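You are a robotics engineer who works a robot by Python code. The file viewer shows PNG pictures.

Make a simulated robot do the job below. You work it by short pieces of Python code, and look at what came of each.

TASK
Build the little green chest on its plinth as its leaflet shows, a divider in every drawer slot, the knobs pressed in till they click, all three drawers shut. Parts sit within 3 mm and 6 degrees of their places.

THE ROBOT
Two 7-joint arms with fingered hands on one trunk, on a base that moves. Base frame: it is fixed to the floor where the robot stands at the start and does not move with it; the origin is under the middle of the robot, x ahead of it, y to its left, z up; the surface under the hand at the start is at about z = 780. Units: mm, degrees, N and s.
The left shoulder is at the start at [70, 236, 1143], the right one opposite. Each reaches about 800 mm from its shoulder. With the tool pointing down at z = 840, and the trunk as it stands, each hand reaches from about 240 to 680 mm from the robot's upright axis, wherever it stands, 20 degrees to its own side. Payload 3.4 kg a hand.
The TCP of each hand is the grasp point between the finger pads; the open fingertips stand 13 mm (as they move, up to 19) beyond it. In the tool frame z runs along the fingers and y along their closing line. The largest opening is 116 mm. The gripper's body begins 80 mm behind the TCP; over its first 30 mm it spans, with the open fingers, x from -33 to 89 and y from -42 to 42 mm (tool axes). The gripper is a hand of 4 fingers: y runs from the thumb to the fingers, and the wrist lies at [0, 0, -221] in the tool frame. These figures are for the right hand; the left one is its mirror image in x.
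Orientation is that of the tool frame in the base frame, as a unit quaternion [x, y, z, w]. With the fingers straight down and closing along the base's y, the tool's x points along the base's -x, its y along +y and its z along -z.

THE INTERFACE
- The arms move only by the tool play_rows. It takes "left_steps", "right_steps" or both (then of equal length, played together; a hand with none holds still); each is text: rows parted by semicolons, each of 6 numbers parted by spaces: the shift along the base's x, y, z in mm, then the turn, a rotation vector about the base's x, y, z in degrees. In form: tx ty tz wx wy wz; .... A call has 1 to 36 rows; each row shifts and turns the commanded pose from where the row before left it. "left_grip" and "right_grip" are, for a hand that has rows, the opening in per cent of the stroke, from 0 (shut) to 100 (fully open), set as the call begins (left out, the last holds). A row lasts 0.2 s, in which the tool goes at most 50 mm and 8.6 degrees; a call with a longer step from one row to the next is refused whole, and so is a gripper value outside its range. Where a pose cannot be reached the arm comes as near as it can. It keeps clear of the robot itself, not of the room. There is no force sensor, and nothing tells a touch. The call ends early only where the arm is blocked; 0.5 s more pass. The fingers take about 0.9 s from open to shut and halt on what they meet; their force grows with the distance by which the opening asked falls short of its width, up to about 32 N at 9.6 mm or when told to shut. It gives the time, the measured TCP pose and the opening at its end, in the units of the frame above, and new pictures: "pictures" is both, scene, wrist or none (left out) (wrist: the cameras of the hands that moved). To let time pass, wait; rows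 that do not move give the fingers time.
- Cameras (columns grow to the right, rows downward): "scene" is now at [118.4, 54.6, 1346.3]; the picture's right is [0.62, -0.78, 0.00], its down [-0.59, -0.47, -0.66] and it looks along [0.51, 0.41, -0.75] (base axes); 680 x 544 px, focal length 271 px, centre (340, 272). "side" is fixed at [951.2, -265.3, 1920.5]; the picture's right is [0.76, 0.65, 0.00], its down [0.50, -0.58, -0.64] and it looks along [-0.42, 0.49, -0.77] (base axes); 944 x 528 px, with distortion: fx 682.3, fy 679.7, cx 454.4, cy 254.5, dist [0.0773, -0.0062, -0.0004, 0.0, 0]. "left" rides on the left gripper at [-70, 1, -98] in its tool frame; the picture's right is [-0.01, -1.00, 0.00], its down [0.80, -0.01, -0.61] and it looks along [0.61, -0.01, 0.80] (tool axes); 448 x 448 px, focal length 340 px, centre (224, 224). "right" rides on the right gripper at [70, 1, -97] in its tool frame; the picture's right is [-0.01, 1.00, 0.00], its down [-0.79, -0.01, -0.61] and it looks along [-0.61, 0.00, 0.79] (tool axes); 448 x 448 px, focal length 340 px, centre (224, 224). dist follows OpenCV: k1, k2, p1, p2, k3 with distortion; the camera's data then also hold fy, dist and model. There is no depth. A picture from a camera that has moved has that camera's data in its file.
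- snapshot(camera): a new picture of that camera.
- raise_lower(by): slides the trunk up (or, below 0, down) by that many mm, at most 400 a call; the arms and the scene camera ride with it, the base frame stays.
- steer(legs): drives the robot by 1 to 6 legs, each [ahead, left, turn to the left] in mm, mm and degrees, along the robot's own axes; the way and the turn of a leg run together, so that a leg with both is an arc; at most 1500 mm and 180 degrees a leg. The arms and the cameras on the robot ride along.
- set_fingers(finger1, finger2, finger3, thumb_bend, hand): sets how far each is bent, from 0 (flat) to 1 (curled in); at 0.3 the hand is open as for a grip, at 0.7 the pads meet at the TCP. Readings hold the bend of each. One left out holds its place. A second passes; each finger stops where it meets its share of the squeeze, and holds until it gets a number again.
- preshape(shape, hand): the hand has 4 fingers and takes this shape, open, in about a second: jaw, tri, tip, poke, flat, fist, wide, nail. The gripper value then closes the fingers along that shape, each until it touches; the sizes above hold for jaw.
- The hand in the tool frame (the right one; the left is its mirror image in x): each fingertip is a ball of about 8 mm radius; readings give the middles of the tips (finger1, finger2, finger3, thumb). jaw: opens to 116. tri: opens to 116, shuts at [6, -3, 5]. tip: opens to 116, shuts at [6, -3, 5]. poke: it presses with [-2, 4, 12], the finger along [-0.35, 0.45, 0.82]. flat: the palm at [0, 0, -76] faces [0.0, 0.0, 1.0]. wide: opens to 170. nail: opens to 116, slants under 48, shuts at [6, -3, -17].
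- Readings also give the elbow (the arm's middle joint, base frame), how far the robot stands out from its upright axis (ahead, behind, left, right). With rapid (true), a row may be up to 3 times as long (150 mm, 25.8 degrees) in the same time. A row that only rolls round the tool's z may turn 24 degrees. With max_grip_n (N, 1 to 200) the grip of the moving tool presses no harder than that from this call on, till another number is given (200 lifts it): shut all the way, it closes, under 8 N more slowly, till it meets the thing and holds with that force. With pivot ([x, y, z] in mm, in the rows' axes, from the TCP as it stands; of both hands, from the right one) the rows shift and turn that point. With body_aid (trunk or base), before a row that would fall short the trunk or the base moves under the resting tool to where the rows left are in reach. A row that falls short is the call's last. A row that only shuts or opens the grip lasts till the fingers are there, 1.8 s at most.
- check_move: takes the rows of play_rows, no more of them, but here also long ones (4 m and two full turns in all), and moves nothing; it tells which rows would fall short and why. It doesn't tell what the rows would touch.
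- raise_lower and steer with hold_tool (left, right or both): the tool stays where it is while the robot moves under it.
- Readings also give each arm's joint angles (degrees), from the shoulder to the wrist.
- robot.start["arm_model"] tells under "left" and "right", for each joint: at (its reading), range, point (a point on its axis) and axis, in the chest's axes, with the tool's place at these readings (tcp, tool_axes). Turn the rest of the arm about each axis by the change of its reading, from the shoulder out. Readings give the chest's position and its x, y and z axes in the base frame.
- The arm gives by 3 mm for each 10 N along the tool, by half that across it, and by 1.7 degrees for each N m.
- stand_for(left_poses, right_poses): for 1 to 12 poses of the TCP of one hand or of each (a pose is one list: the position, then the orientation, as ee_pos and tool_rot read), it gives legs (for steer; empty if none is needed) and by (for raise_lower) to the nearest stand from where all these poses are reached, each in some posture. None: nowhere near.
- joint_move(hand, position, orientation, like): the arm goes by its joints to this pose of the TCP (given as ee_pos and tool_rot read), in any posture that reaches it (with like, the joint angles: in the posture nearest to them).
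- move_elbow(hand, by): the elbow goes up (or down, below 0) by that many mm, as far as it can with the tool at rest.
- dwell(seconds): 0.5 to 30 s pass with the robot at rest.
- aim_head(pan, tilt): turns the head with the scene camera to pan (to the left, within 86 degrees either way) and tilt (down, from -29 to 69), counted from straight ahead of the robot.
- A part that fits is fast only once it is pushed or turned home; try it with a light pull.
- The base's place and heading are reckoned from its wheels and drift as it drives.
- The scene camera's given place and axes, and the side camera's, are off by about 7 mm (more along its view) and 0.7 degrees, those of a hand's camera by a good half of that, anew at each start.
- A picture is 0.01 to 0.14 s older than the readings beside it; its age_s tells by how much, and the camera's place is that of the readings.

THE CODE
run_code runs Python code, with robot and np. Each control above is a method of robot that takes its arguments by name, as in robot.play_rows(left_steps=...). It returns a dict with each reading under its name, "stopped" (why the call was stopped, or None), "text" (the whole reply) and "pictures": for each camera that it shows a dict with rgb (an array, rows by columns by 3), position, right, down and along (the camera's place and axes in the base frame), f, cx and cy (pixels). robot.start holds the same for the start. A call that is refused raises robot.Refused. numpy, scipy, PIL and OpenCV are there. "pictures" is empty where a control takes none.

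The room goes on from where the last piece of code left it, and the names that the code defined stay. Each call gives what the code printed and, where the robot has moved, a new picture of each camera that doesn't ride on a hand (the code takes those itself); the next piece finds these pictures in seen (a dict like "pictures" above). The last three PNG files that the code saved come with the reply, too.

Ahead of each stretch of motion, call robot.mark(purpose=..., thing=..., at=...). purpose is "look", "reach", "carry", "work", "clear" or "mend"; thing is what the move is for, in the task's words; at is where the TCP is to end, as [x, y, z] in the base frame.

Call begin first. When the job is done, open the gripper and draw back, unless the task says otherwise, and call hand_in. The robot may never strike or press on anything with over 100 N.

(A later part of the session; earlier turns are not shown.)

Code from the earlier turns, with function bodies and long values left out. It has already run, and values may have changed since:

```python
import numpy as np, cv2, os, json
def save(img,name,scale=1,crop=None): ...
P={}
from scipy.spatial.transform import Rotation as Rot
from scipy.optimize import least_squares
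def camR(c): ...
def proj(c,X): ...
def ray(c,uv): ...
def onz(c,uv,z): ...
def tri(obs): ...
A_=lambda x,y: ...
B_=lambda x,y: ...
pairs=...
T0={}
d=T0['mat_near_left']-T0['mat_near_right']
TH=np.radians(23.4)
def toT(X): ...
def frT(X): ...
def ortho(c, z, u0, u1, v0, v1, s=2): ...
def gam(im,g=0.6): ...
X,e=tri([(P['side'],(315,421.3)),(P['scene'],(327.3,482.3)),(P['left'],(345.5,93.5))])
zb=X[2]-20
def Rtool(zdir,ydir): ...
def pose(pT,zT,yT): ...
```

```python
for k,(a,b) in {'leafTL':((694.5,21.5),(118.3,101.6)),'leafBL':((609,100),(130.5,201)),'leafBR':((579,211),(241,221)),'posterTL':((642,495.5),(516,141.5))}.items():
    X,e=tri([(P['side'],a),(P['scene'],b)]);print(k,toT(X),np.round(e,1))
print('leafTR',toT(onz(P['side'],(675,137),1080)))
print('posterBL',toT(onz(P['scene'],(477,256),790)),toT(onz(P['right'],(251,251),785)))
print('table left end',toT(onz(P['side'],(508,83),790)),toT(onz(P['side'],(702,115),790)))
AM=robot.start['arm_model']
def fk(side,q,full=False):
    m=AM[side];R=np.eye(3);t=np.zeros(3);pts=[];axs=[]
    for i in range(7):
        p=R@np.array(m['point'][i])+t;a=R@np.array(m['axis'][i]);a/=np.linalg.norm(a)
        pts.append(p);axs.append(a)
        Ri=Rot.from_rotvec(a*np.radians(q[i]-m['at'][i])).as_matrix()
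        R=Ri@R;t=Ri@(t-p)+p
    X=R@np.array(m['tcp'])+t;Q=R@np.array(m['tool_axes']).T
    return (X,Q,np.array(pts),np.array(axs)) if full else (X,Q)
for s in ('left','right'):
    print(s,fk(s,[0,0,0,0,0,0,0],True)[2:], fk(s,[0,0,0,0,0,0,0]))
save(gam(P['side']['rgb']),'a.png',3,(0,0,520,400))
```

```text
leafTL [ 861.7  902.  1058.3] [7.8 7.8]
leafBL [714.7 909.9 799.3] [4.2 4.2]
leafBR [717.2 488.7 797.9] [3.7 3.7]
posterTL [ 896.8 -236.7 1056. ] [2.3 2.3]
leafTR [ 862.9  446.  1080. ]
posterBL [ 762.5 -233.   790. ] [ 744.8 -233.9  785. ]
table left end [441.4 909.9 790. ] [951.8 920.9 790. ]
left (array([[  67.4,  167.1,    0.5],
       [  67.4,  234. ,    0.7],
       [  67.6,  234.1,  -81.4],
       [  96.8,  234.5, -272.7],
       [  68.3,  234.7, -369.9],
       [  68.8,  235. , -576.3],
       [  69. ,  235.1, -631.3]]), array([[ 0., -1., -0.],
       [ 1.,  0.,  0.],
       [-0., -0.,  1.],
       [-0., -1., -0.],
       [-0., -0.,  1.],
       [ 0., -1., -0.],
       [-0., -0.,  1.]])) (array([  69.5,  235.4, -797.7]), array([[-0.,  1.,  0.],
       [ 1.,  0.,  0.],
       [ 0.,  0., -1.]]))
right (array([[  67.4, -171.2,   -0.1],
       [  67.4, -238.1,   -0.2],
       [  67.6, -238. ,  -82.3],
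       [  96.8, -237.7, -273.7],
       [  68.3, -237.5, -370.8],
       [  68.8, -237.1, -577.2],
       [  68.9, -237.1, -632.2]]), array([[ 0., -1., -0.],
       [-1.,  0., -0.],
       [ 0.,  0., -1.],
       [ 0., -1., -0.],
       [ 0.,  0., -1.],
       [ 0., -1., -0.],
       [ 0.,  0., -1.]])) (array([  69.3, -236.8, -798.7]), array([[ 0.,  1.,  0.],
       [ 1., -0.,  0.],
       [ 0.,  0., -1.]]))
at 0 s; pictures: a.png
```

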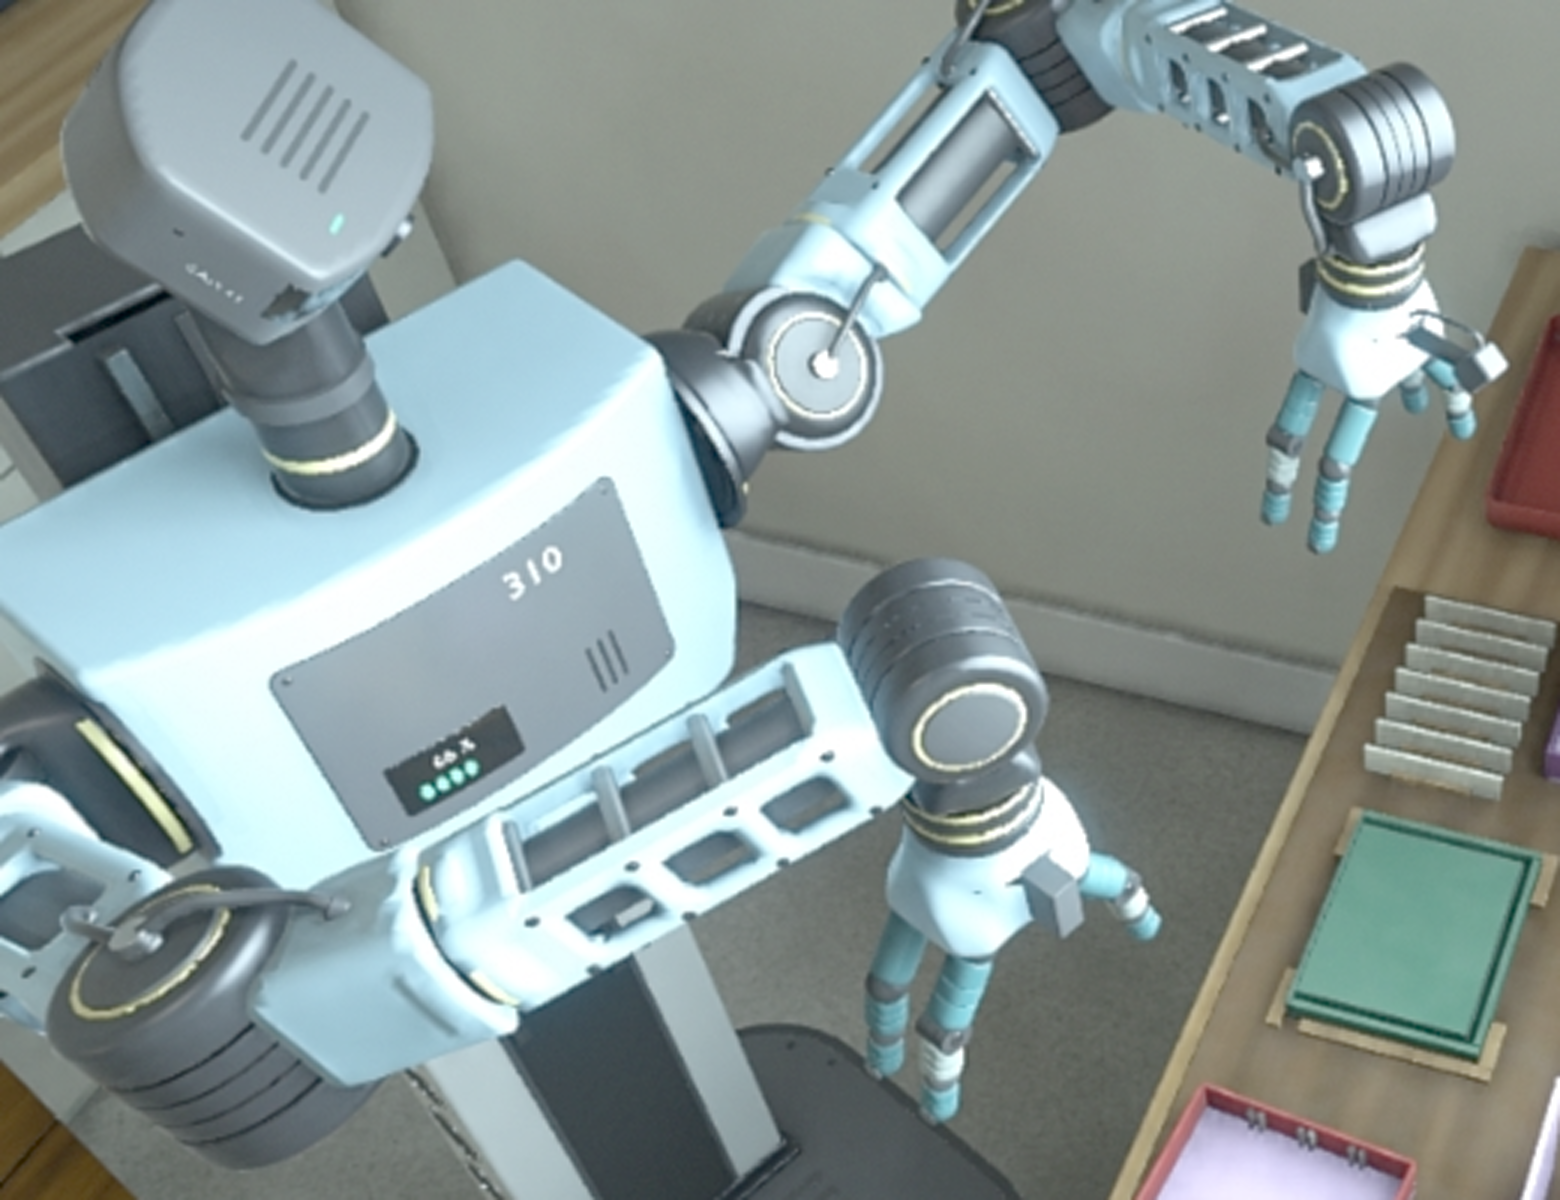

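```python
def corr(c,d):
    # d: 3 shift (camera axes, mm) + 3 rotvec (deg, camera axes)
    R=camR(c);o=dict(c)
    o['position']=np.asarray(c['position'])+R.T@np.asarray(d[:3])
    R2=Rot.from_rotvec(np.radians(d[3:6])).as_matrix().T@R
    o['right'],o['down'],o['along']=R2
    return o
def Z(s,x0=0,y0=0): return lambda x,y:(x0+(x+.5)/s-.5,y0+(y+.5)/s-.5)
obs=[]
for k,(a,b) in pairs.items():
    obs+= [('side',k,A_(*a)),('scene',k,B_(*b))]
H2=Z(2);S3=Z(3)
for k,p in {'mat_near_right':(415,110),'red1':(725,28),'red2':(500,96),'red3':(562,338),'red4':(741,290),'s1r':(622,521),'s2r':(641,567),'posterBL':(503,503)}.items(): obs.append(('right',k,H2(*p)))
obs+=[('scene','posterBL',(477,256))]
for k,p in {'mat_near_left':(189,283),'d7n':(444,110),'d1n':(179,231),'d1f':(51,35),'estop':(691,187)}.items(): obs.append(('left',k,H2(*p)))
obs+=[('side','estop',(315,421.3)),('scene','estop',(327.3,482.3))]
st=robot.start
def tipsW(r,s): return Rot.from_quat(r[s+'_tool_rot']).apply(np.array(r[s+'_fingertips']))+np.array(r[s+'_ee_pos'])
tl,tr=tipsW(st,'left'),tipsW(st,'right')
for c in ('side','scene'): print(c,proj(P[c],tl),proj(P[c],tr))
print(proj(P['left'],tl)*2,proj(P['right'],tr)*2)
def draw(c,pts=(),segs=(),s=3,crop=None,g=0.7,col=(255,0,0)):
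    im=gam(c['rgb'],g);x0=y0=0
    if crop is not None:
        x0,y0,x1,y1=[int(round(v)) for v in crop];x0=max(x0,0);y0=max(y0,0);im=im[y0:y1,x0:x1]
    im=np.ascontiguousarray(cv2.resize(im,None,fx=s,fy=s,interpolation=cv2.INTER_CUBIC))
    f=lambda p:tuple(np.round(((p-[x0,y0]+.5)*s-.5)*16).astype(int).tolist())
    for p in pts: cv2.circle(im,f(proj(c,p)),40,col,-1,cv2.LINE_AA,4)
    for a,b in segs:
        L=np.linspace(a,b,12);ok=(L-c['position'])@np.asarray(c['along'])>10;q=proj(c,L)
        for i in range(11):
            if ok[i] and ok[i+1] and np.abs(q[i:i+2]).max()<5000: cv2.line(im,f(q[i]),f(q[i+1]),col,1,cv2.LINE_AA,4)
    return im
save(draw(P['side'],list(tl)+list(tr),s=5,crop=(270,110,510,390)),'a.png')
save(draw(P['scene'],list(tl)+list(tr),s=3,crop=(170,100,640,300)),'b.png')
save(np.hstack([draw(P['left'],tl,s=1.7),draw(P['right'],tr,s=1.7)]),'c.png')
```

```text
side [[490.9 142.7]
 [475.3 134.4]
 [428.1 170.3]
 [443.9 180.2]] [[365.1 294.1]
 [383.4 308. ]
 [315.1 367.1]
 [296.2 351.9]]
scene [[229.6 175.2]
 [212.9 183.6]
 [260.  209.9]
 [276.8 200.3]] [[459.3 228.2]
 [469.7 215.3]
 [571.2 255.4]
 [566.4 272.9]]
[[ 49.5 325.1]
 [117.7 494.2]
 [783.8 502.8]
 [846.  330.5]] [[870.7 317. ]
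 [797.2 492.8]
 [131.1 494.3]
 [ 57.8 322.3]]
at 0 s; pictures: a.png, b.png, c.png
```

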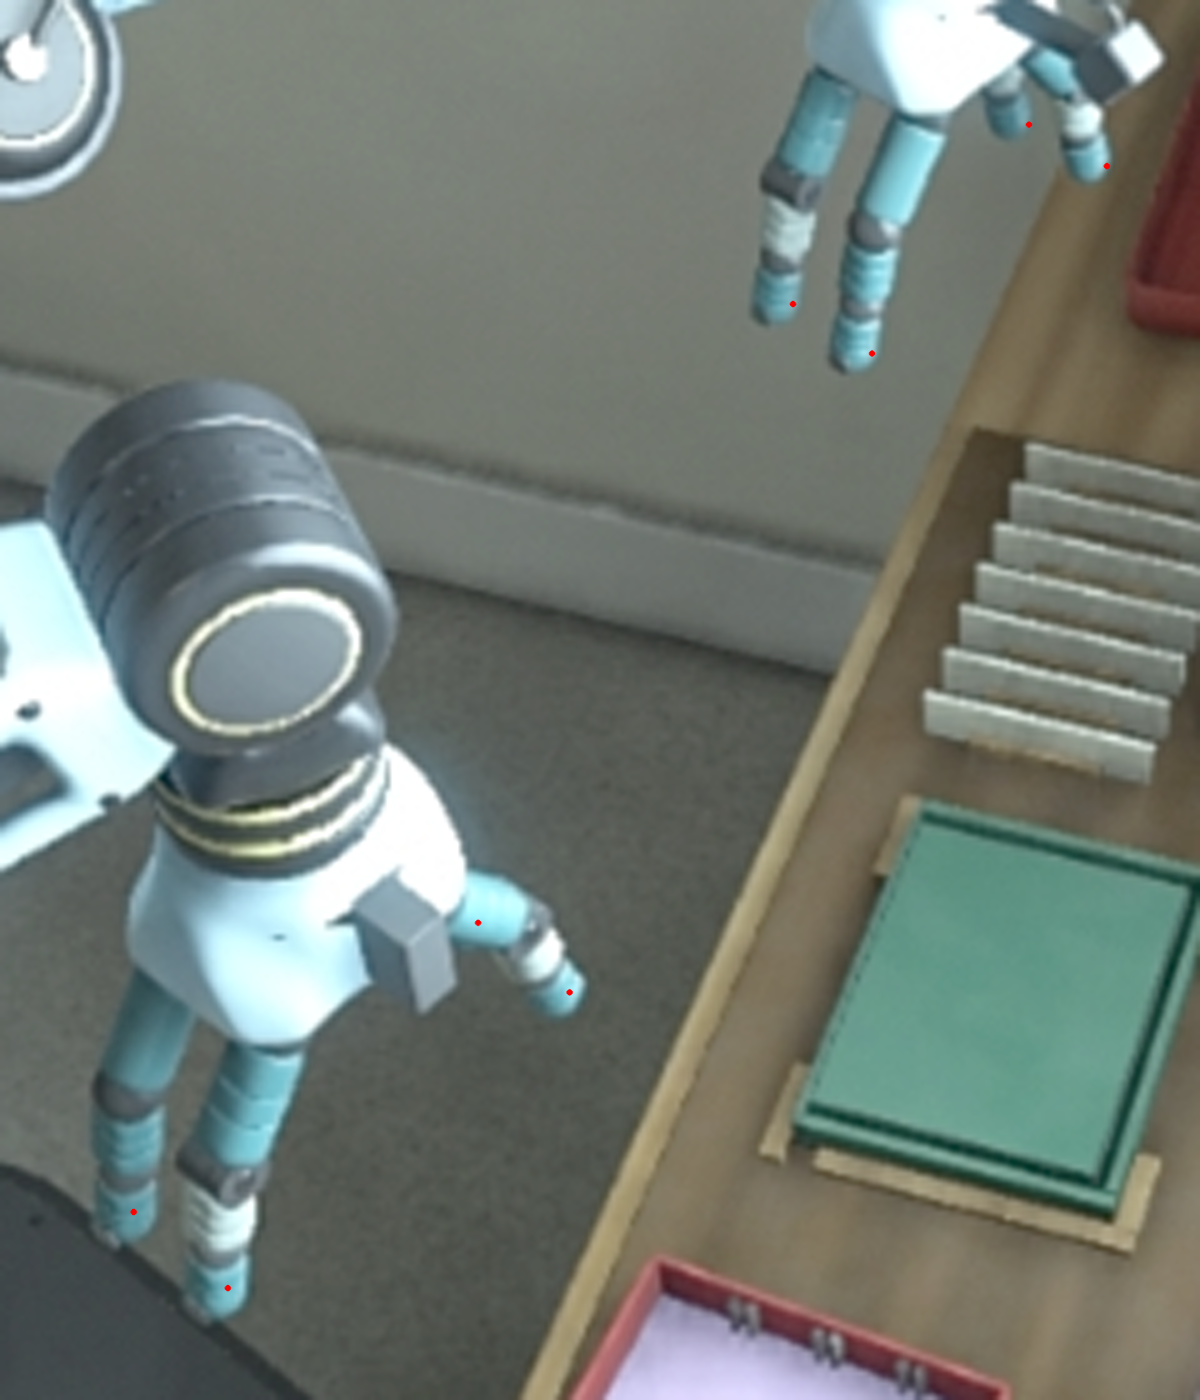

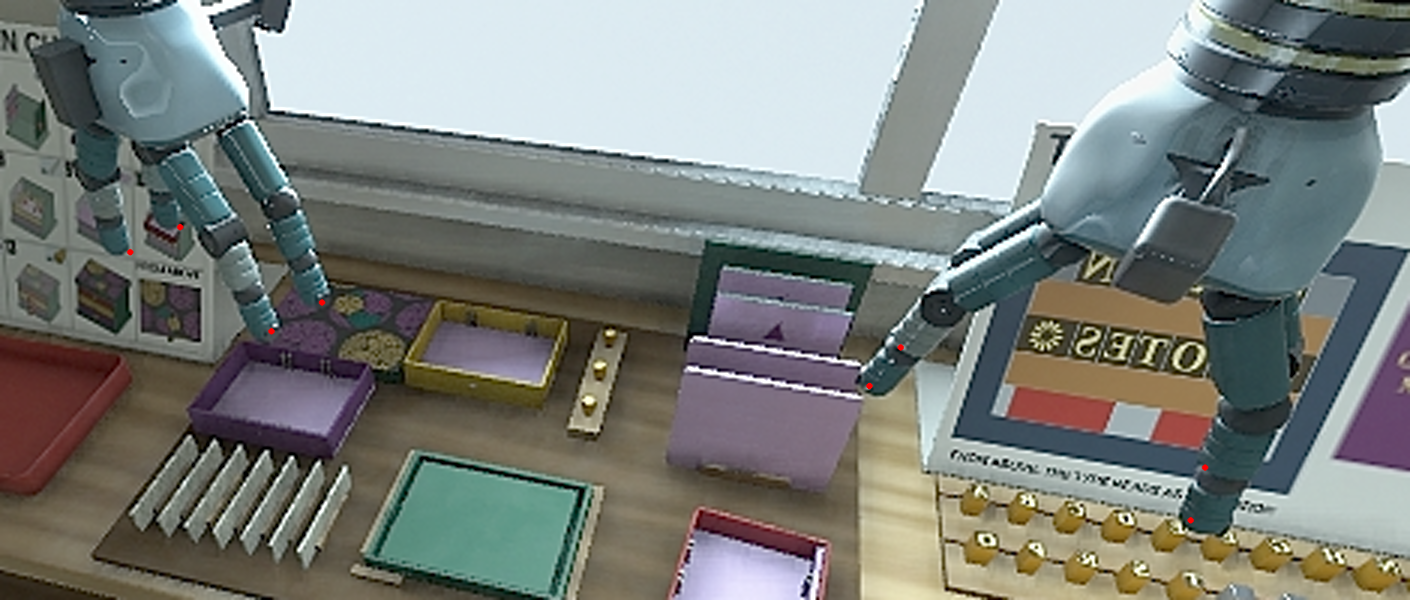

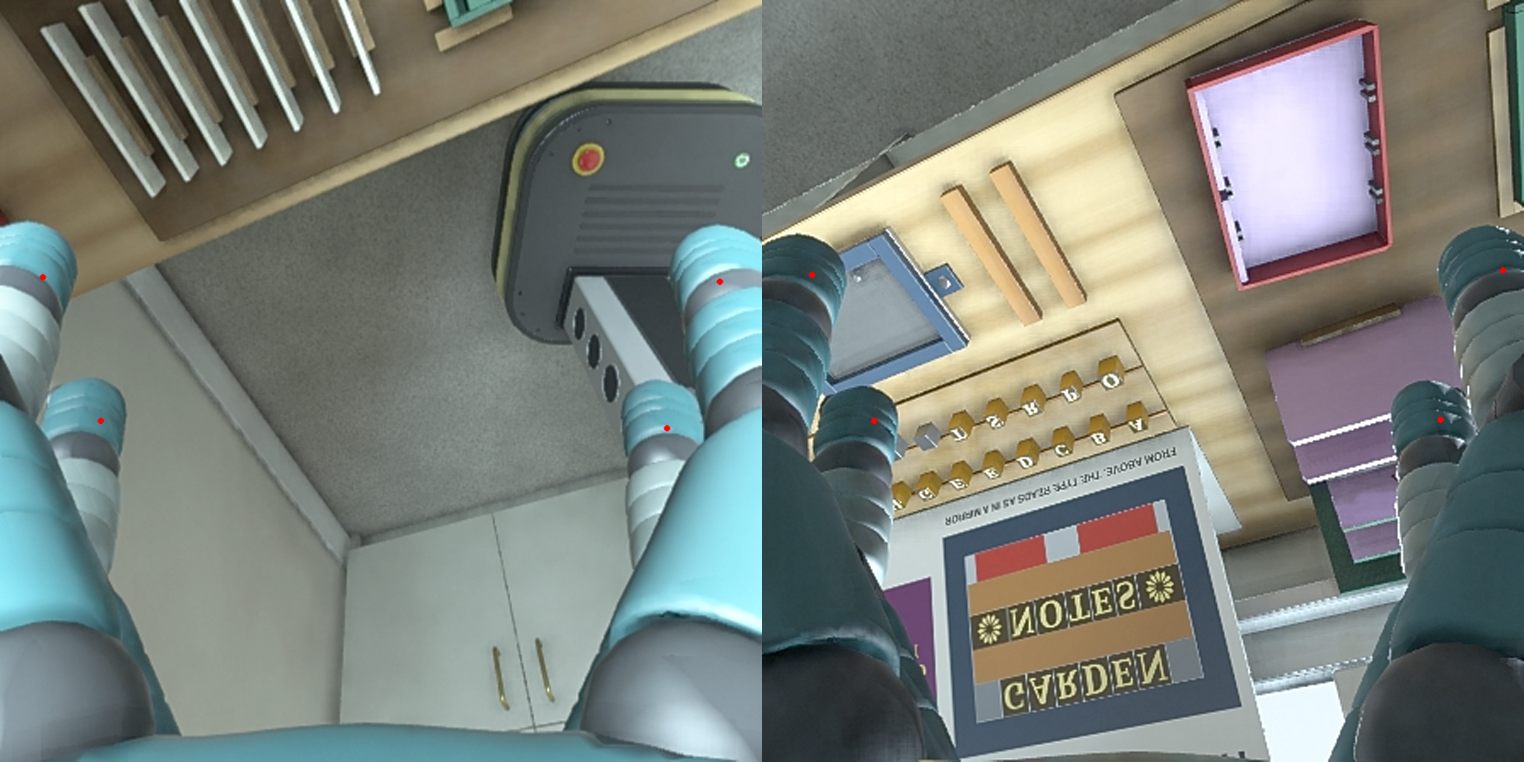

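```python
S5=Z(5,270,110);C3=Z(3,170,100)
known=[('side',tl[0],S5(1086,163)),('side',tl[1],S5(1008,120)),('side',tl[2],S5(773,303)),('side',tl[3],S5(852,352)),
('side',tr[1],S5(559,992)),('side',tr[2],S5(217,1292)),('side',tr[3],S5(125,1216)),
('scene',tl[0],C3(168,215)),('scene',tl[1],C3(117,242)),('scene',tl[2],C3(262,324)),('scene',tl[3],C3(315,294)),('scene',tr[0],C3(876,381)),('scene',tr[3],C3(1207,516)),
('left',tl[0],H2(35,313)),('left',tl[1],H2(105,488)),('left',tl[2],H2(777,492)),('left',tl[3],H2(845,316)),
('right',tr[0],H2(853,317)),('right',tr[1],H2(785,492)),('right',tr[2],H2(116,497)),('right',tr[3],H2(44,328))]
names=sorted({k for _,k,_ in obs});cams=['side','scene','left','right']
X0=np.array([tri([(P[c],uv) for c,kk,uv in obs if kk==k])[0] for k in names])
def res(x):
    C={c:corr(P[c],x[6*i:6*i+6]) for i,c in enumerate(cams)};X=x[24:].reshape(-1,3);r=[]
    for c,k,uv in obs: r+=list((proj(C[c],X[names.index(k)])-uv)/0.6)
    for c,p,uv in known: r+=list((proj(C[c],p)-uv)/(2 if c in('left','right') else 0.8))
    for i,c in enumerate(cams): r+=list(x[6*i:6*i+6]/(np.array([4,4,7,.45,.45,.45])*(1 if i<2 else .6)))
    return np.array(r)
sol=least_squares(res,np.r_[np.zeros(24),X0.ravel()],loss='soft_l1')
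D0={c:sol.x[6*i:6*i+6] for i,c in enumerate(cams)}
np.set_printoptions(precision=2)
print(D0,np.sqrt(np.mean(sol.fun**2)))
T1=dict(zip(names,sol.x[24:].reshape(-1,3)))
for k in names: print(k,toT(T1[k]))
C={c:corr(P[c],D0[c]) for c in cams}
for p in [(590,385),(1148,548)]: print('foot',toT(onz(C['scene'],(140+p[0]/3,270+p[1]/3),0)))
print('foot r',toT(onz(C['right'],H2(172,160),0)))
for p in [(700,100),(800,98),(600,170),(580,300)]:
    print('l',p,[onz(C['left'],(p[0]/2,p[1]/2),z)[:2] for z in (60,120,180)])
```

```text
{'side': array([-0.67, -0.99, -1.83, -0.08,  0.28,  0.44]), 'scene': array([-1.11, -5.62,  9.17, -1.01,  0.23,  0.4 ]), 'left': array([ 1.47,  1.41,  1.55, -0.27,  0.01,  0.12]), 'right': array([ 2.53, -1.88, -0.27, -0.86,  0.04, -0.03])} 0.6103707493134097
bl [867.     6.82 919.8 ]
br [ 866.13 -147.94  919.8 ]
d1f [593.53 436.31 813.3 ]
d1n [494.52 438.37 812.98]
d7f [593.97 281.47 812.93]
d7n [493.33 282.09 813.38]
estop [173.44  60.49 244.31]
k1 [731.32  85.82 815.22]
k2 [786.13  86.21 814.44]
k3 [841.    85.44 814.7 ]
mat_near_left [460.91 466.44 785.53]
mat_near_right [ 455.73 -172.01  785.72]
p1 [621.7  452.61 817.22]
p2 [618.58 307.95 817.89]
p3 [733.05 309.84 812.85]
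p4 [730.43 452.85 813.76]
pl_bl [635.56 231.4  803.07]
pl_br [634.01  63.34 808.28]
pl_fl [505.64 231.14 806.19]
pl_fr [505.27  62.78 804.96]
posterBL [ 768.19 -238.44  769.98]
red1 [479.24 -13.76 811.46]
red2 [ 462.87 -125.59  817.24]
red3 [ 609.5  -140.33  815.28]
red4 [619.3  -30.42 819.09]
s1l [695.49   1.97 901.72]
s1r [ 693.38 -140.03  903.58]
s2l [738.17   1.89 900.64]
s2r [ 736.86 -140.15  904.49]
w1l [781.12 -10.38 918.81]
w1r [ 780.36 -126.39  920.21]
w2l [823.88 -12.17 920.58]
w2r [ 823.5  -127.71  921.77]
y1 [741.96 277.23 817.27]
y2 [735.98 131.33 821.38]
y3 [848.91 132.71 820.31]
y4 [849.77 277.83 816.99]
foot [488.37 116.87   0.  ]
foot [ 480.51 -684.25    0.  ]
foot r [ 494.21 -678.91    0.  ]
l (700, 100) [array([206.09,  73.94]), array([217.22,  94.34]), array([228.35, 114.73])]
l (800, 98) [array([209.66, -74.39]), array([220.6 , -46.04]), array([231.54, -17.69])]
l (600, 170) [array([105.13, 208.7 ]), array([121.68, 221.86]), array([138.23, 235.03])]
l (580, 300) [array([-117.03,  212.52]), array([-88.57, 225.48]), array([-60.11, 238.44])]
at 0 s; pictures: none, as the robot has not moved
```

```python
tgt=frT([212,150,0])[:2];hd=30.4
x,y,h=st['robot x, y, heading'];phi=np.radians(hd-h)
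a=np.radians(h)+phi/2;d=tgt-[x,y]
leg=np.array([[np.cos(a),np.sin(a)],[-np.sin(a),np.cos(a)]])@d/(np.sin(phi/2)/(phi/2))
print(leg,np.degrees(phi))
IM={}  # all pictures kept for measuring
STAND=0
for c in P: IM['0'+c]=dict(P[c],cam=c,stand=0,rd=st)
robot.mark(purpose='reach',thing='back panel of the chest',at=[float(v) for v in frT([675,250,1107])])
r=robot.steer(legs=[[float(leg[0]),float(leg[1]),float(np.degrees(phi))]])
print(r['text']);STAND=1
r=robot.aim_head(pan=-7,tilt=56)
print(r['text'])
```

```text
[193.41 182.93] 30.2
time: 2.6
left_ee_pos: [203.8, 791.0, 1082.3]
left_tool_rot: [-0.261, 0.965, -0.001, 0.0]
left_width: 116.0
left_shape: jaw
left_bend: [0.3, 0.3, 0.3, 0.3]
left_fingertips: [[-18.7, 66.3, 5.2], [18.6, 65.8, 5.5], [18.8, -66.6, 4.4], [-18.5, -66.1, 5.8]]
left_joint angles: [30.7, 110.5, -13.3, 109.0, -66.8, 101.3, -76.5]
left_elbow: [-72.8, 676.3, 1235.5]
right_ee_pos: [521.4, 499.0, 1107.1]
right_tool_rot: [-0.26, 0.966, -0.002, -0.001]
right_width: 115.9
right_shape: jaw
right_bend: [0.3, 0.3, 0.3, 0.3]
right_fingertips: [[19.1, 66.6, 4.6], [-19.2, 66.4, 5.0], [-18.5, -65.3, 5.1], [19.3, -66.1, 4.6]]
right_joint angles: [109.0, 1.3, -80.9, 63.9, -76.6, 106.4, 156.1]
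right_elbow: [522.7, 206.7, 1237.4]
trunk travel left (down, up): [-650.0, 290.0]
robot x, y, heading: [137.8, 222.1, 30.5]
stands out: [520.0, 263.0, 563.0, 291.0]
chest position: [135.4, 228.9, 1144.1]
chest axes: [[0.8646, 0.5025, -0.0019], [-0.5025, 0.8646, -0.0012], [0.001, 0.002, 1.0]]
head pan, tilt: [38.6, 48.6]
time: 4.1
left_ee_pos: [204.3, 791.6, 1081.5]
left_tool_rot: [-0.261, 0.965, -0.001, 0.0]
left_width: 116.0
left_shape: jaw
left_bend: [0.3, 0.3, 0.3, 0.3]
left_fingertips: [[-18.7, 66.3, 5.2], [18.6, 65.8, 5.5], [18.8, -66.6, 4.4], [-18.5, -66.1, 5.8]]
left_joint angles: [30.7, 110.5, -13.3, 108.9, -66.9, 101.3, -76.6]
left_elbow: [-72.0, 679.3, 1233.5]
right_ee_pos: [523.0, 500.7, 1104.3]
right_tool_rot: [-0.26, 0.966, -0.002, -0.001]
right_width: 115.9
right_shape: jaw
right_bend: [0.3, 0.3, 0.3, 0.3]
right_fingertips: [[19.1, 66.6, 4.6], [-19.2, 66.4, 5.0], [-18.5, -65.3, 5.1], [19.3, -66.1, 4.6]]
right_joint angles: [109.0, 1.2, -81.0, 63.8, -76.6, 106.4, 156.1]
right_elbow: [524.7, 206.3, 1236.4]
trunk travel left (down, up): [-650.0, 290.0]
robot x, y, heading: [137.8, 222.0, 30.5]
stands out: [520.0, 263.0, 564.0, 290.0]
chest position: [135.3, 229.5, 1142.7]
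chest axes: [[0.8646, 0.5025, -0.0023], [-0.5025, 0.8646, -0.0018], [0.0011, 0.0027, 1.0]]
head pan, tilt: [-6.9, 56.1]
at 4 s; pictures: scene, side
```

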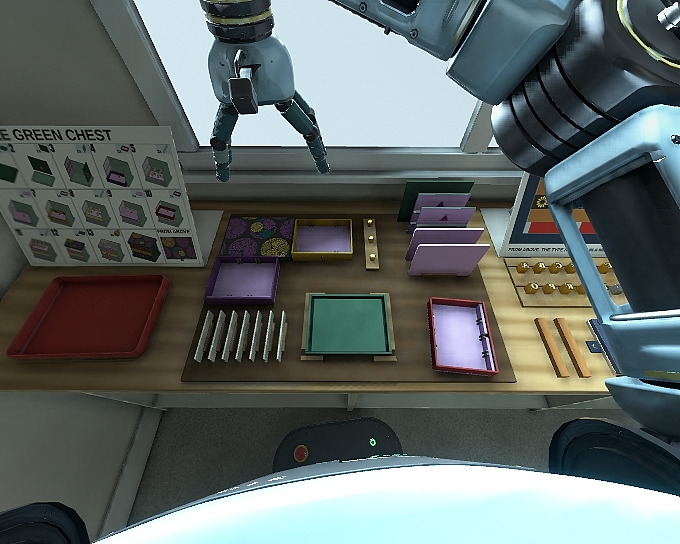

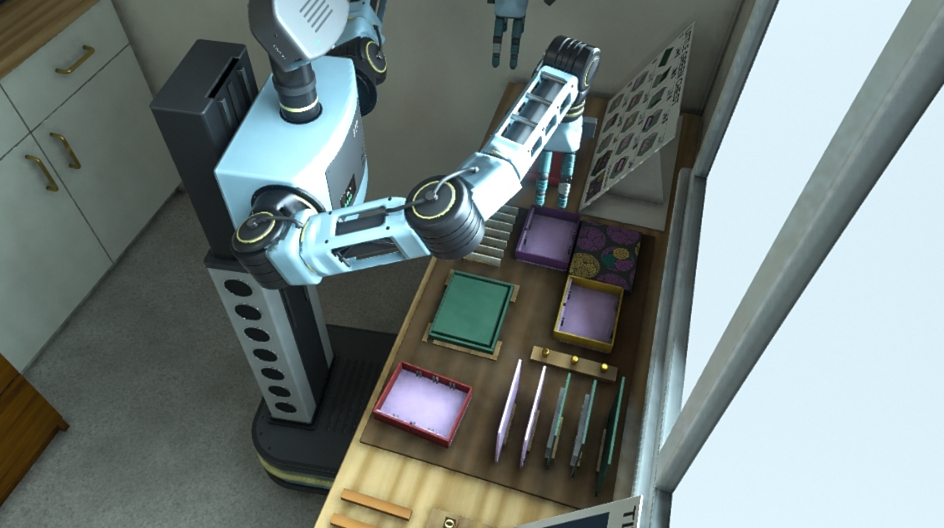

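```python
LAST=r
def snap(cam,name):
    r=robot.snapshot(camera=cam)
    IM[name]=dict(r['pictures'][cam],cam=cam,stand=STAND,rd=LAST)
    return r
for c in cams: r=snap(c,'1'+c)
print(r.keys(),r['text'])
save(gam(IM['1scene']['rgb'],0.7),'a.png',7,(0,120,210,275))
save(gam(IM['1scene']['rgb'],0.7),'b.png',5,(180,175,510,390))
save(np.hstack([gam(IM['1left']['rgb'],.7),gam(IM['1right']['rgb'],.7)]),'c.png',1.8)
```

```text
dict_keys(['stopped', 'text', 'taken', 'pictures']) taken
at 4 s; pictures: a.png, b.png, c.png
```

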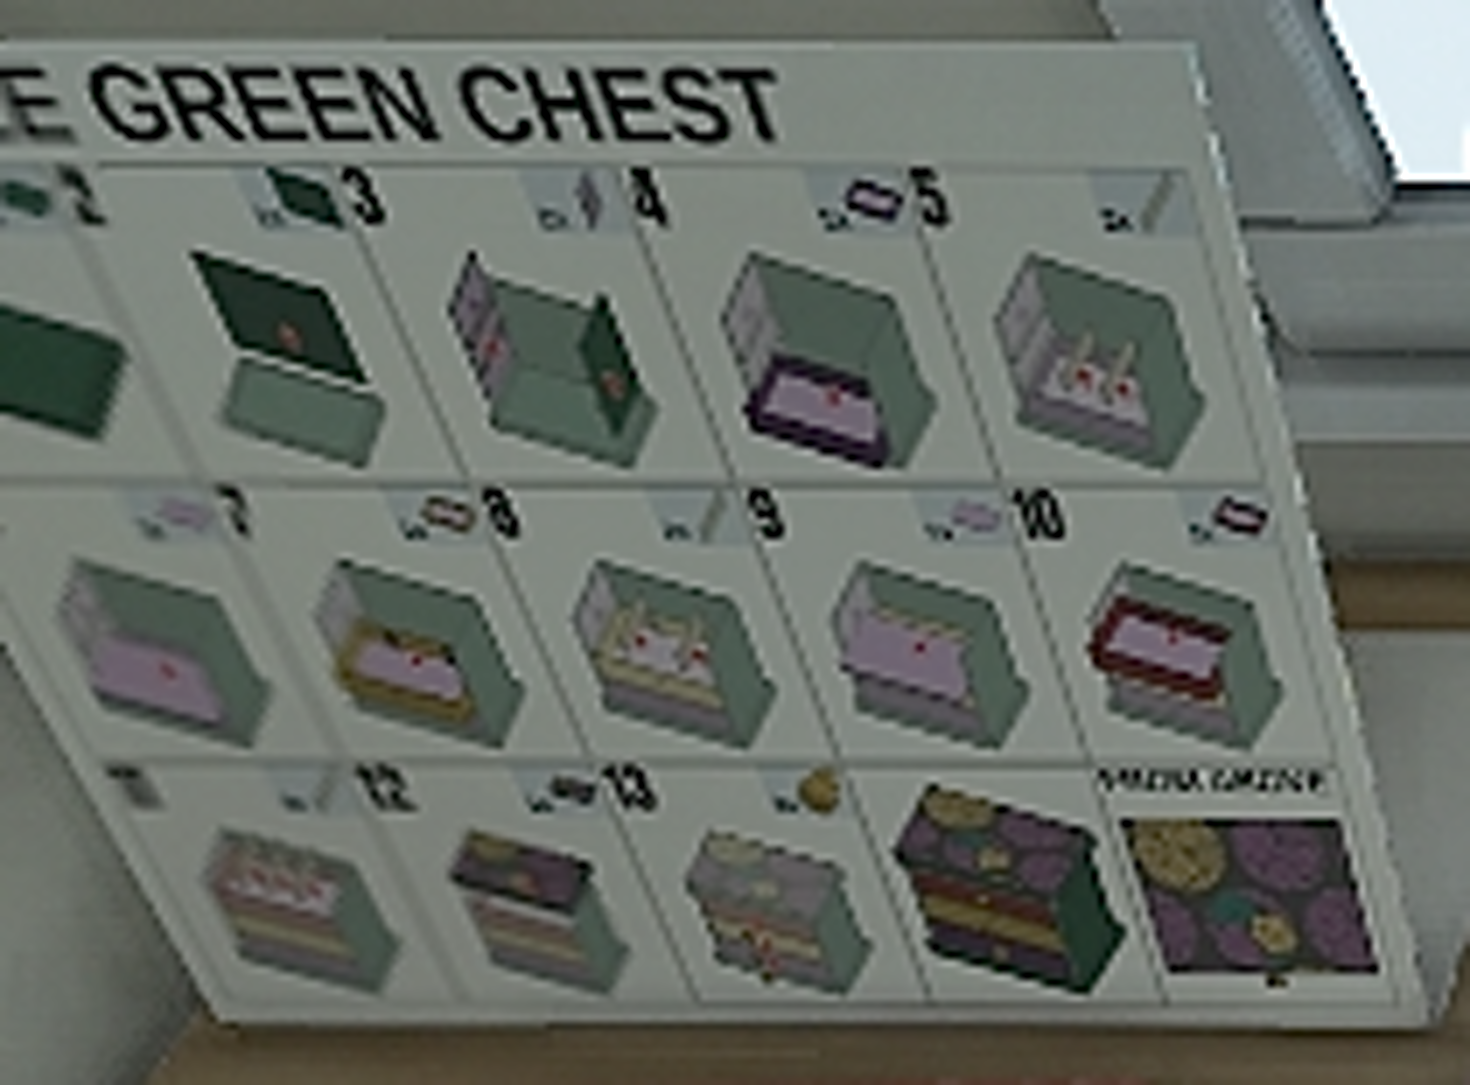

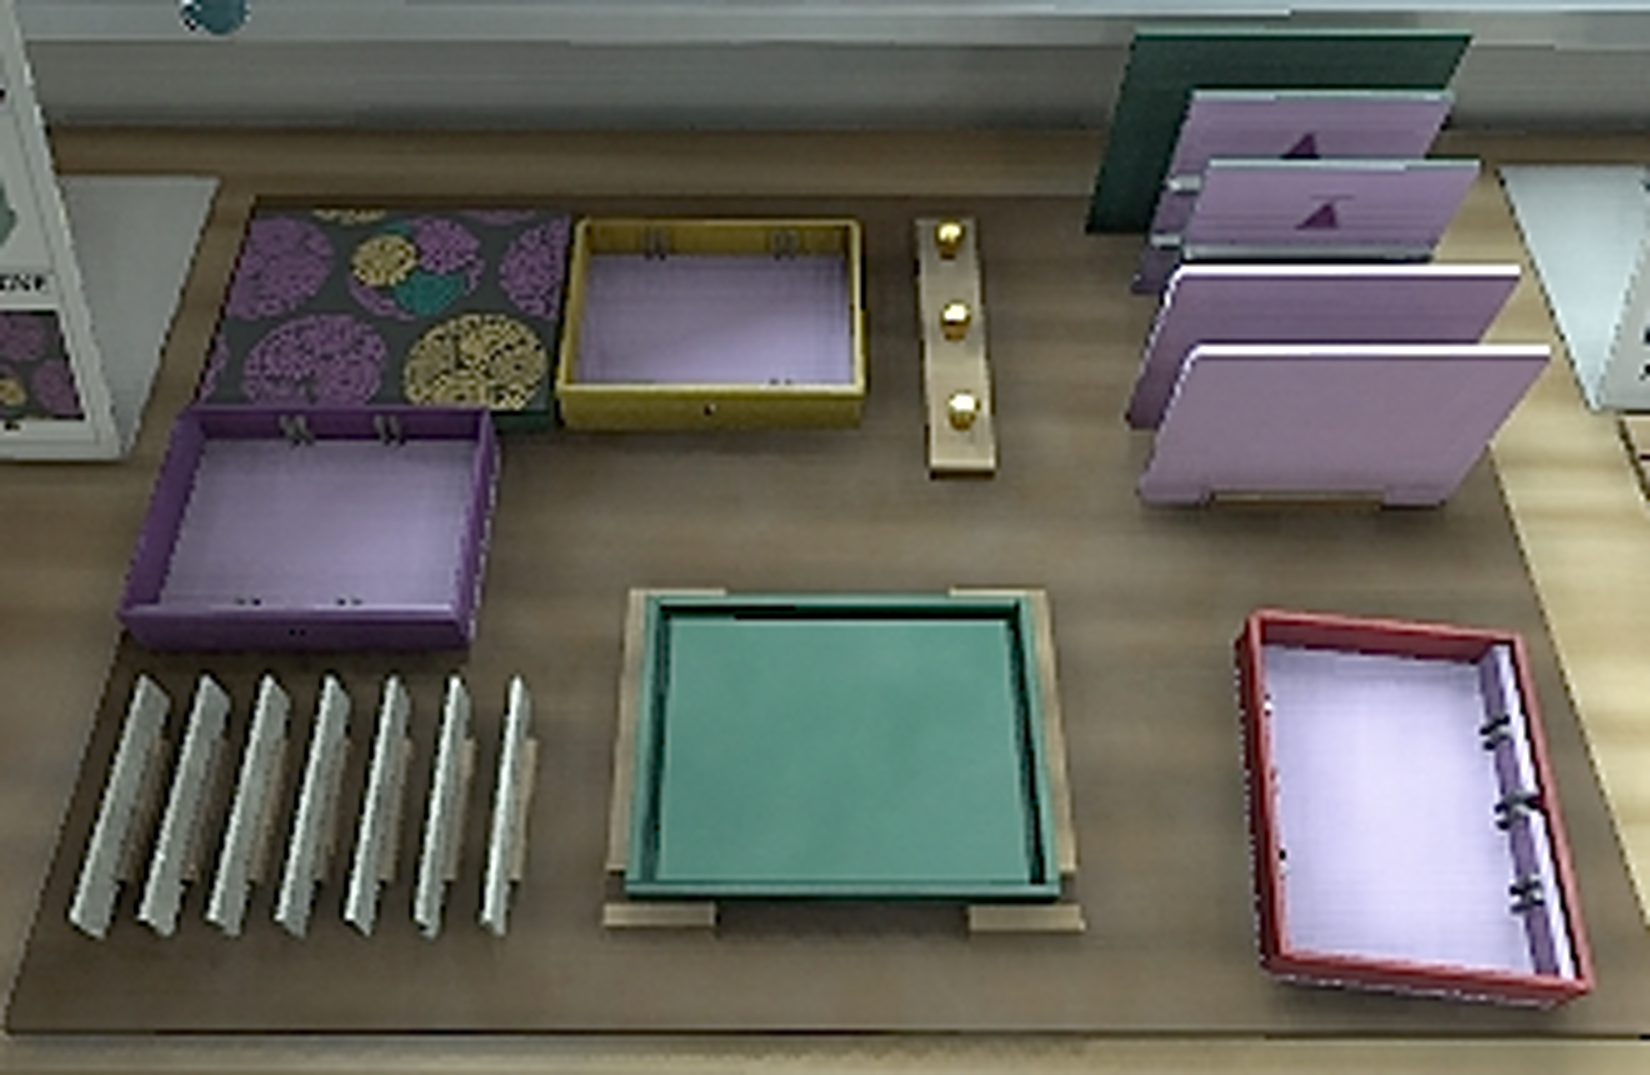

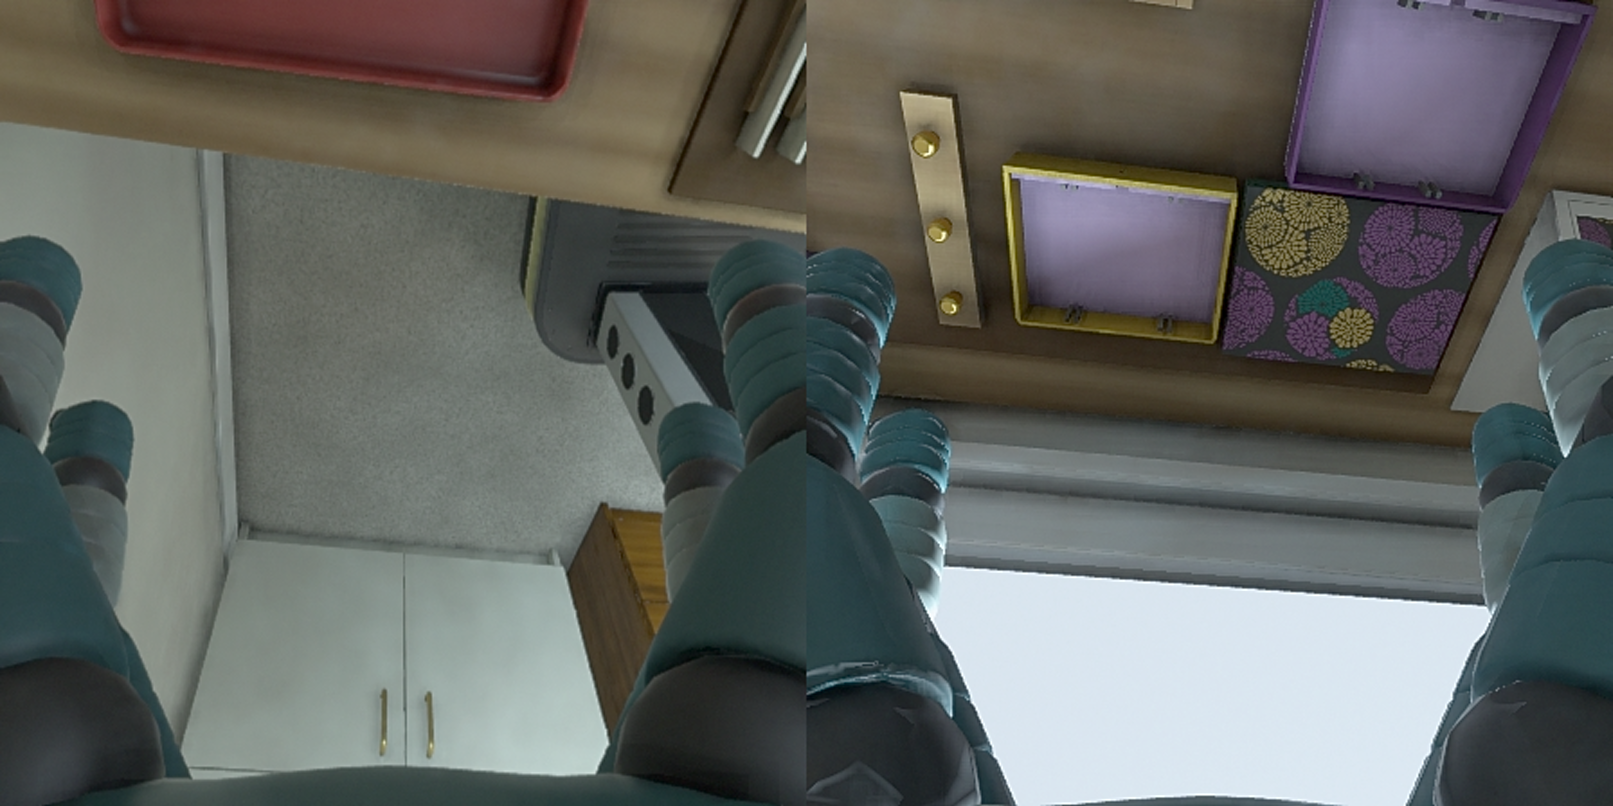

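```python
from scipy.spatial.transform import Slerp
RT=Rot.from_euler('z',TH)   # bench -> base
def RtT(z,y): return Rtool(z,y)   # orientation in bench axes
def yaw(a): return Rot.from_euler('z',a,degrees=True)
def rx(a): return Rot.from_euler('x',a,degrees=True)
def ry(a): return Rot.from_euler('y',a,degrees=True)
def meas(s,r=None):
    r=r or LAST
    return toT(r[s+'_ee_pos']),RT.inv()*Rot.from_quat(r[s+'_tool_rot'])
CMD={s:meas(s) for s in ('left','right')}
def dense(wps,rnd=25):
    # wps: list of (p,R); corners rounded
    ps=[np.asarray(w[0],float) for w in wps];Rs=Rot.concatenate([w[1] for w in wps]);n=len(ps)
    sl=Slerp(np.arange(n),Rs)
    L=[max(np.linalg.norm(ps[i+1]-ps[i]),1e-6) for i in range(n-1)]
    ts=np.linspace(0,n-1,(n-1)*200+1)
    Pp=np.stack([np.interp(ts,np.arange(n),np.array(ps)[:,k]) for k in range(3)],1)
    for i in range(1,n-1):
        d=min(rnd,L[i-1]*.5,L[i]*.5);a,b=d/L[i-1],d/L[i]
        A=ps[i]+(ps[i-1]-ps[i])*a;B=ps[i]+(ps[i+1]-ps[i])*b
        m=(ts>=i-a)&(ts<=i+b);t=ts[m];w=np.where(t<i,(t-(i-a))/a*.5,.5+(t-i)/b*.5)[:,None]
        Pp[m]=(1-w)**2*A+2*w*(1-w)*ps[i]+w*w*B
    return ts,Pp,sl
def cost(ts,Pp,sl,v,w):
    R=sl(ts);dth=np.degrees((R[1:]*R[:-1].inv()).magnitude());dp=np.linalg.norm(np.diff(Pp,axis=0),axis=1)
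    return np.r_[0,np.cumsum(np.maximum(dp/v,dth/w)+1e-9)]
def profile(n):
    s=np.ones(n)
    if n>=6: s[0]=s[-1]=.35;s[1]=s[-2]=.75
    elif n>=3: s[0]=s[-1]=.6
    return np.r_[0,np.cumsum(s)]/s.sum(),s.sum()
def plan(paths,v=40,w=8,rnd=25,nmin=1):
    D={s:dense([CMD[s]]+list(p),rnd) for s,p in paths.items()}
    Cs={s:cost(*D[s],v,w) for s in D};S=max(c[-1] for c in Cs.values())
    n=nmin
    while profile(n)[1]<S-1e-4: n+=1
    f=profile(n)[0];out={};samples={}
    for s,(ts,Pp,sl) in D.items():
        t=np.interp(f*Cs[s][-1],Cs[s],ts);p=np.stack([np.interp(t,ts,Pp[:,k]) for k in range(3)],1);R=sl(np.clip(t,0,ts[-1]))
        dp=frT(np.diff(p,axis=0));dw=frT(np.degrees((R[1:]*R[:-1].inv()).as_rotvec()))
        out[s+'_steps']='; '.join(' '.join('%.3f'%x for x in row) for row in np.hstack([dp,dw]));samples[s]=(p,R)
    return out,n,samples
def show(r,sides=('left','right')):
    for s in sides:
        p,R=meas(s,r);e=np.degrees((R*CMD[s][1].inv()).as_rotvec())
        print(s,'T',p,'err',p-CMD[s][0],'rot err',e,'w',r[s+'_width'],'q',r[s+'_joint angles'],'elbow',toT(r[s+'_elbow']))
    print('t',r['time'],'stopped',r['stopped'],'chest z',r['chest position'][2])
def chk(v=40,w=8,rnd=25,**paths):
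    out,n,_=plan(paths,v,w,rnd);r=robot.check_move(**out);print(n,'rows:',r['text']);return r
def go(v=40,w=8,rnd=25,nmin=1,kw=None,**paths):
    global LAST
    out,n,_=plan(paths,v,w,rnd,nmin);assert n<=36,n
    r=robot.play_rows(**out,**(kw or {}));LAST=r
    for s,p in paths.items(): CMD[s]=(np.asarray(p[-1][0],float),p[-1][1])
    print(n,'rows');show(r,paths.keys())
    extra=[l for l in r['text'].split('\n') if not any(l.startswith(k) for k in ('time','left_','right_','trunk','robot x','stands','chest','head'))]
    if extra: print(extra)
    return r
def mark(purpose,thing,at): robot.mark(purpose=purpose,thing=thing,at=[round(float(x),1) for x in frT(at)])
# my own IK over the elbow's swing, to see joint ranges
def chestT(r=None):
    r=r or LAST
    return np.array(r['chest position']),np.array(r['chest axes']).T
def ik(side,pT,R,q0=None,r=None,dz=0,wq=0.02):
    o,A=chestT(r);o=o+[0,0,dz];pc=A.T@(frT(pT)-o);Rc=A.T@(RT*R).as_matrix()
    rg=np.array(AM[side]['range']);q0=np.array(q0 if q0 is not None else LAST[side+'_joint angles'],float)
    def f(q):
        X,Q=fk(side,q);return np.r_[X-pc,np.degrees(Rot.from_matrix(Q@Rc.T).as_rotvec())*3,wq*(q-q0)]
    s=least_squares(f,np.clip(q0,rg[:,0]+3.1,rg[:,1]-3.1),bounds=(rg[:,0]+3,rg[:,1]-3))
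    pts=fk(side,s.x,True)[2]
    return s.x,np.linalg.norm(s.fun[:6]),toT(A@pts[3]+o)
DOWN=lambda y:RtT([0,0,-1],y)
RB=DOWN([-1,0,0])   # right hand: camera on the right side
print(RB.as_matrix())
q=None
for p,R in [([866,-70,990],RB),([866,-70,900],RB),([626,147,915],RB),([780,-70,900],RB),([568,72,915],yaw(-90)*RB),([568,222,915],yaw(90)*RB)]:
    q,e,el=ik('right',p,R,q);print(p,q,round(e,1),el)
chk(right=[([866,-70,990],RB),([866,-70,900],RB)])
```

```text
[[ 0. -1.  0.]
 [-1.  0. -0.]
 [ 0.  0. -1.]]
[866, -70, 990] [ 97.29  28.46 -90.54  41.63 -87.93  96.74  20.03] 0.0 [ 573.05 -146.3  1174.79]
[866, -70, 900] [ 88.56  29.94 -91.93  44.37 -88.98  87.25  21.19] 0.0 [ 572.94 -152.92 1135.5 ]
[626, 147, 915] [ 90.53  29.99 -91.66 108.61 -90.01  88.53  85.37] 0.0 [ 572.96 -153.15 1144.26]
[780, -70, 900] [ 89.12  50.55 -92.48  83.15 -90.18  86.79  39.39] 0.0 [ 527.57 -240.18 1138.53]
[568, 72, 915] [ 141.     26.78 -140.92  130.45  -62.07   49.15  169.  ] 0.1 [ 497.83 -157.22 1324.82]
[568, 222, 915] [ 115.82    9.33 -113.8   106.84  -69.15   65.76    4.35] 0.0 [ 562.56  -60.24 1251.73]
15 rows: every row is in reach
right fingertips at the last pose, as now bent (base frame): [[768.0, 234.0, 897.0], [753.0, 269.0, 897.0], [874.0, 321.0, 897.0], [889.0, 286.0, 897.0]]
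at 4 s; pictures: scene, side
```

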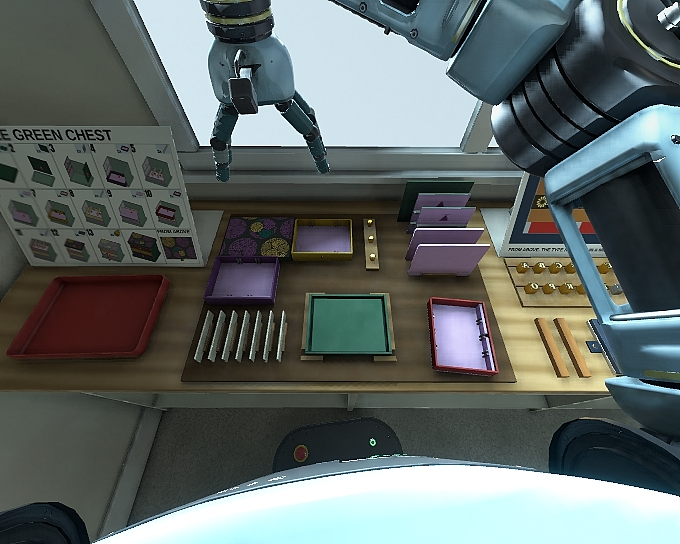

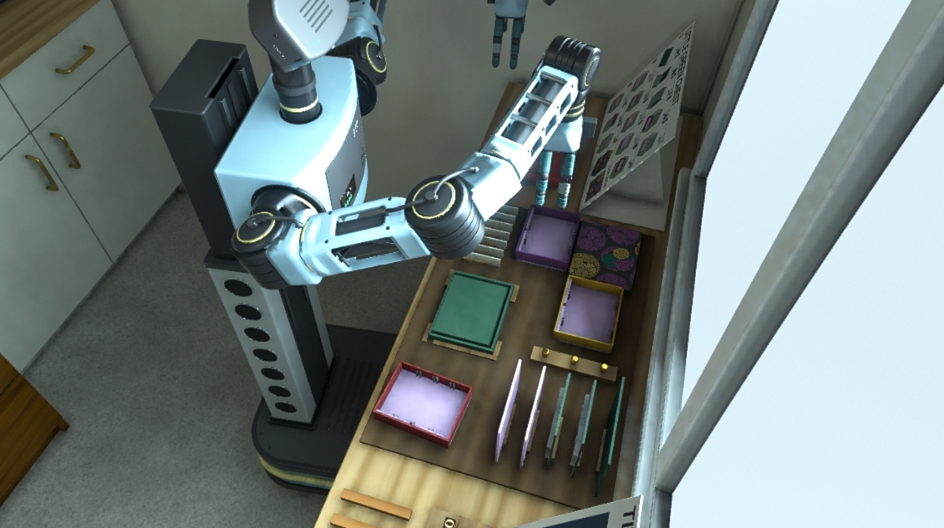

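```python
C1={c:corr(IM['1'+c],D0[c]) for c in cams}
B5=Z(5,180,175)
def onu(c,uv,u):
    o,d=ray(c,uv);o,d=toT(o),toT(d);return o+d*(u-o[0])/d[0]
def onv(c,uv,v):
    o,d=ray(c,uv);o,d=toT(o),toT(d);return o+d*(v-o[1])/d[1]
def onzT(c,uv,z): return toT(onz(c,uv,z))
for k,p,z in [('bl',(1137,33),920),('br',(1470,35),920),('pl_fl',(626,884),806),('pl_fr',(1060,884),806),('pl_br',(1030,595),806),('pl_bl',(647,596),806),('matnl',(7,1030),785)]:
    print(k,onzT(C1['scene'],B5(*p),z))
for u in (890,910,930,950,970,1000,1030):
    print(u,[round(onu(C1['scene'],(350,r_),u)[2]) for r_ in (147,165,171,176,183,200)], [round(onu(C1['side'],(c_,300),u)[2]) for c_ in (653,660,668,678,688)],[round(onu(C1['right'],(224,r_),u)[2]) for r_ in (235,257,282,325)])
save(gam(IM['1side']['rgb'],.7),'a.png',6,(580,250,740,450))
save(gam(IM['1scene']['rgb'],.7),'b.png',6,(300,120,500,240))
```

```text
bl [863.46   4.43 920.  ]
br [ 860.89 -148.78  920.  ]
pl_fl [506.82 230.28 806.  ]
pl_fr [505.29  61.93 806.  ]
pl_br [632.18  60.79 806.  ]
pl_bl [633.16 228.75 806.  ]
matnl [459.53 465.2  785.  ]
890 [989, 944, 928, 915, 894, 840] [971, 1051, 1128, 1206, 1270] [863, 904, 944, 1001]
910 [976, 930, 913, 899, 878, 822] [817, 910, 998, 1089, 1164] [839, 883, 926, 987]
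930 [963, 916, 898, 884, 862, 804] [662, 768, 869, 973, 1058] [815, 862, 908, 972]
950 [950, 901, 884, 868, 846, 785] [507, 626, 740, 856, 952] [791, 841, 890, 958]
970 [938, 887, 869, 853, 829, 767] [352, 484, 610, 740, 846] [767, 820, 871, 944]
1000 [919, 865, 846, 829, 805, 740] [120, 272, 416, 565, 686] [731, 788, 844, 922]
1030 [899, 844, 824, 806, 781, 713] [-112, 59, 222, 390, 527] [695, 757, 817, 901]
at 4 s; pictures: a.png, b.png
```

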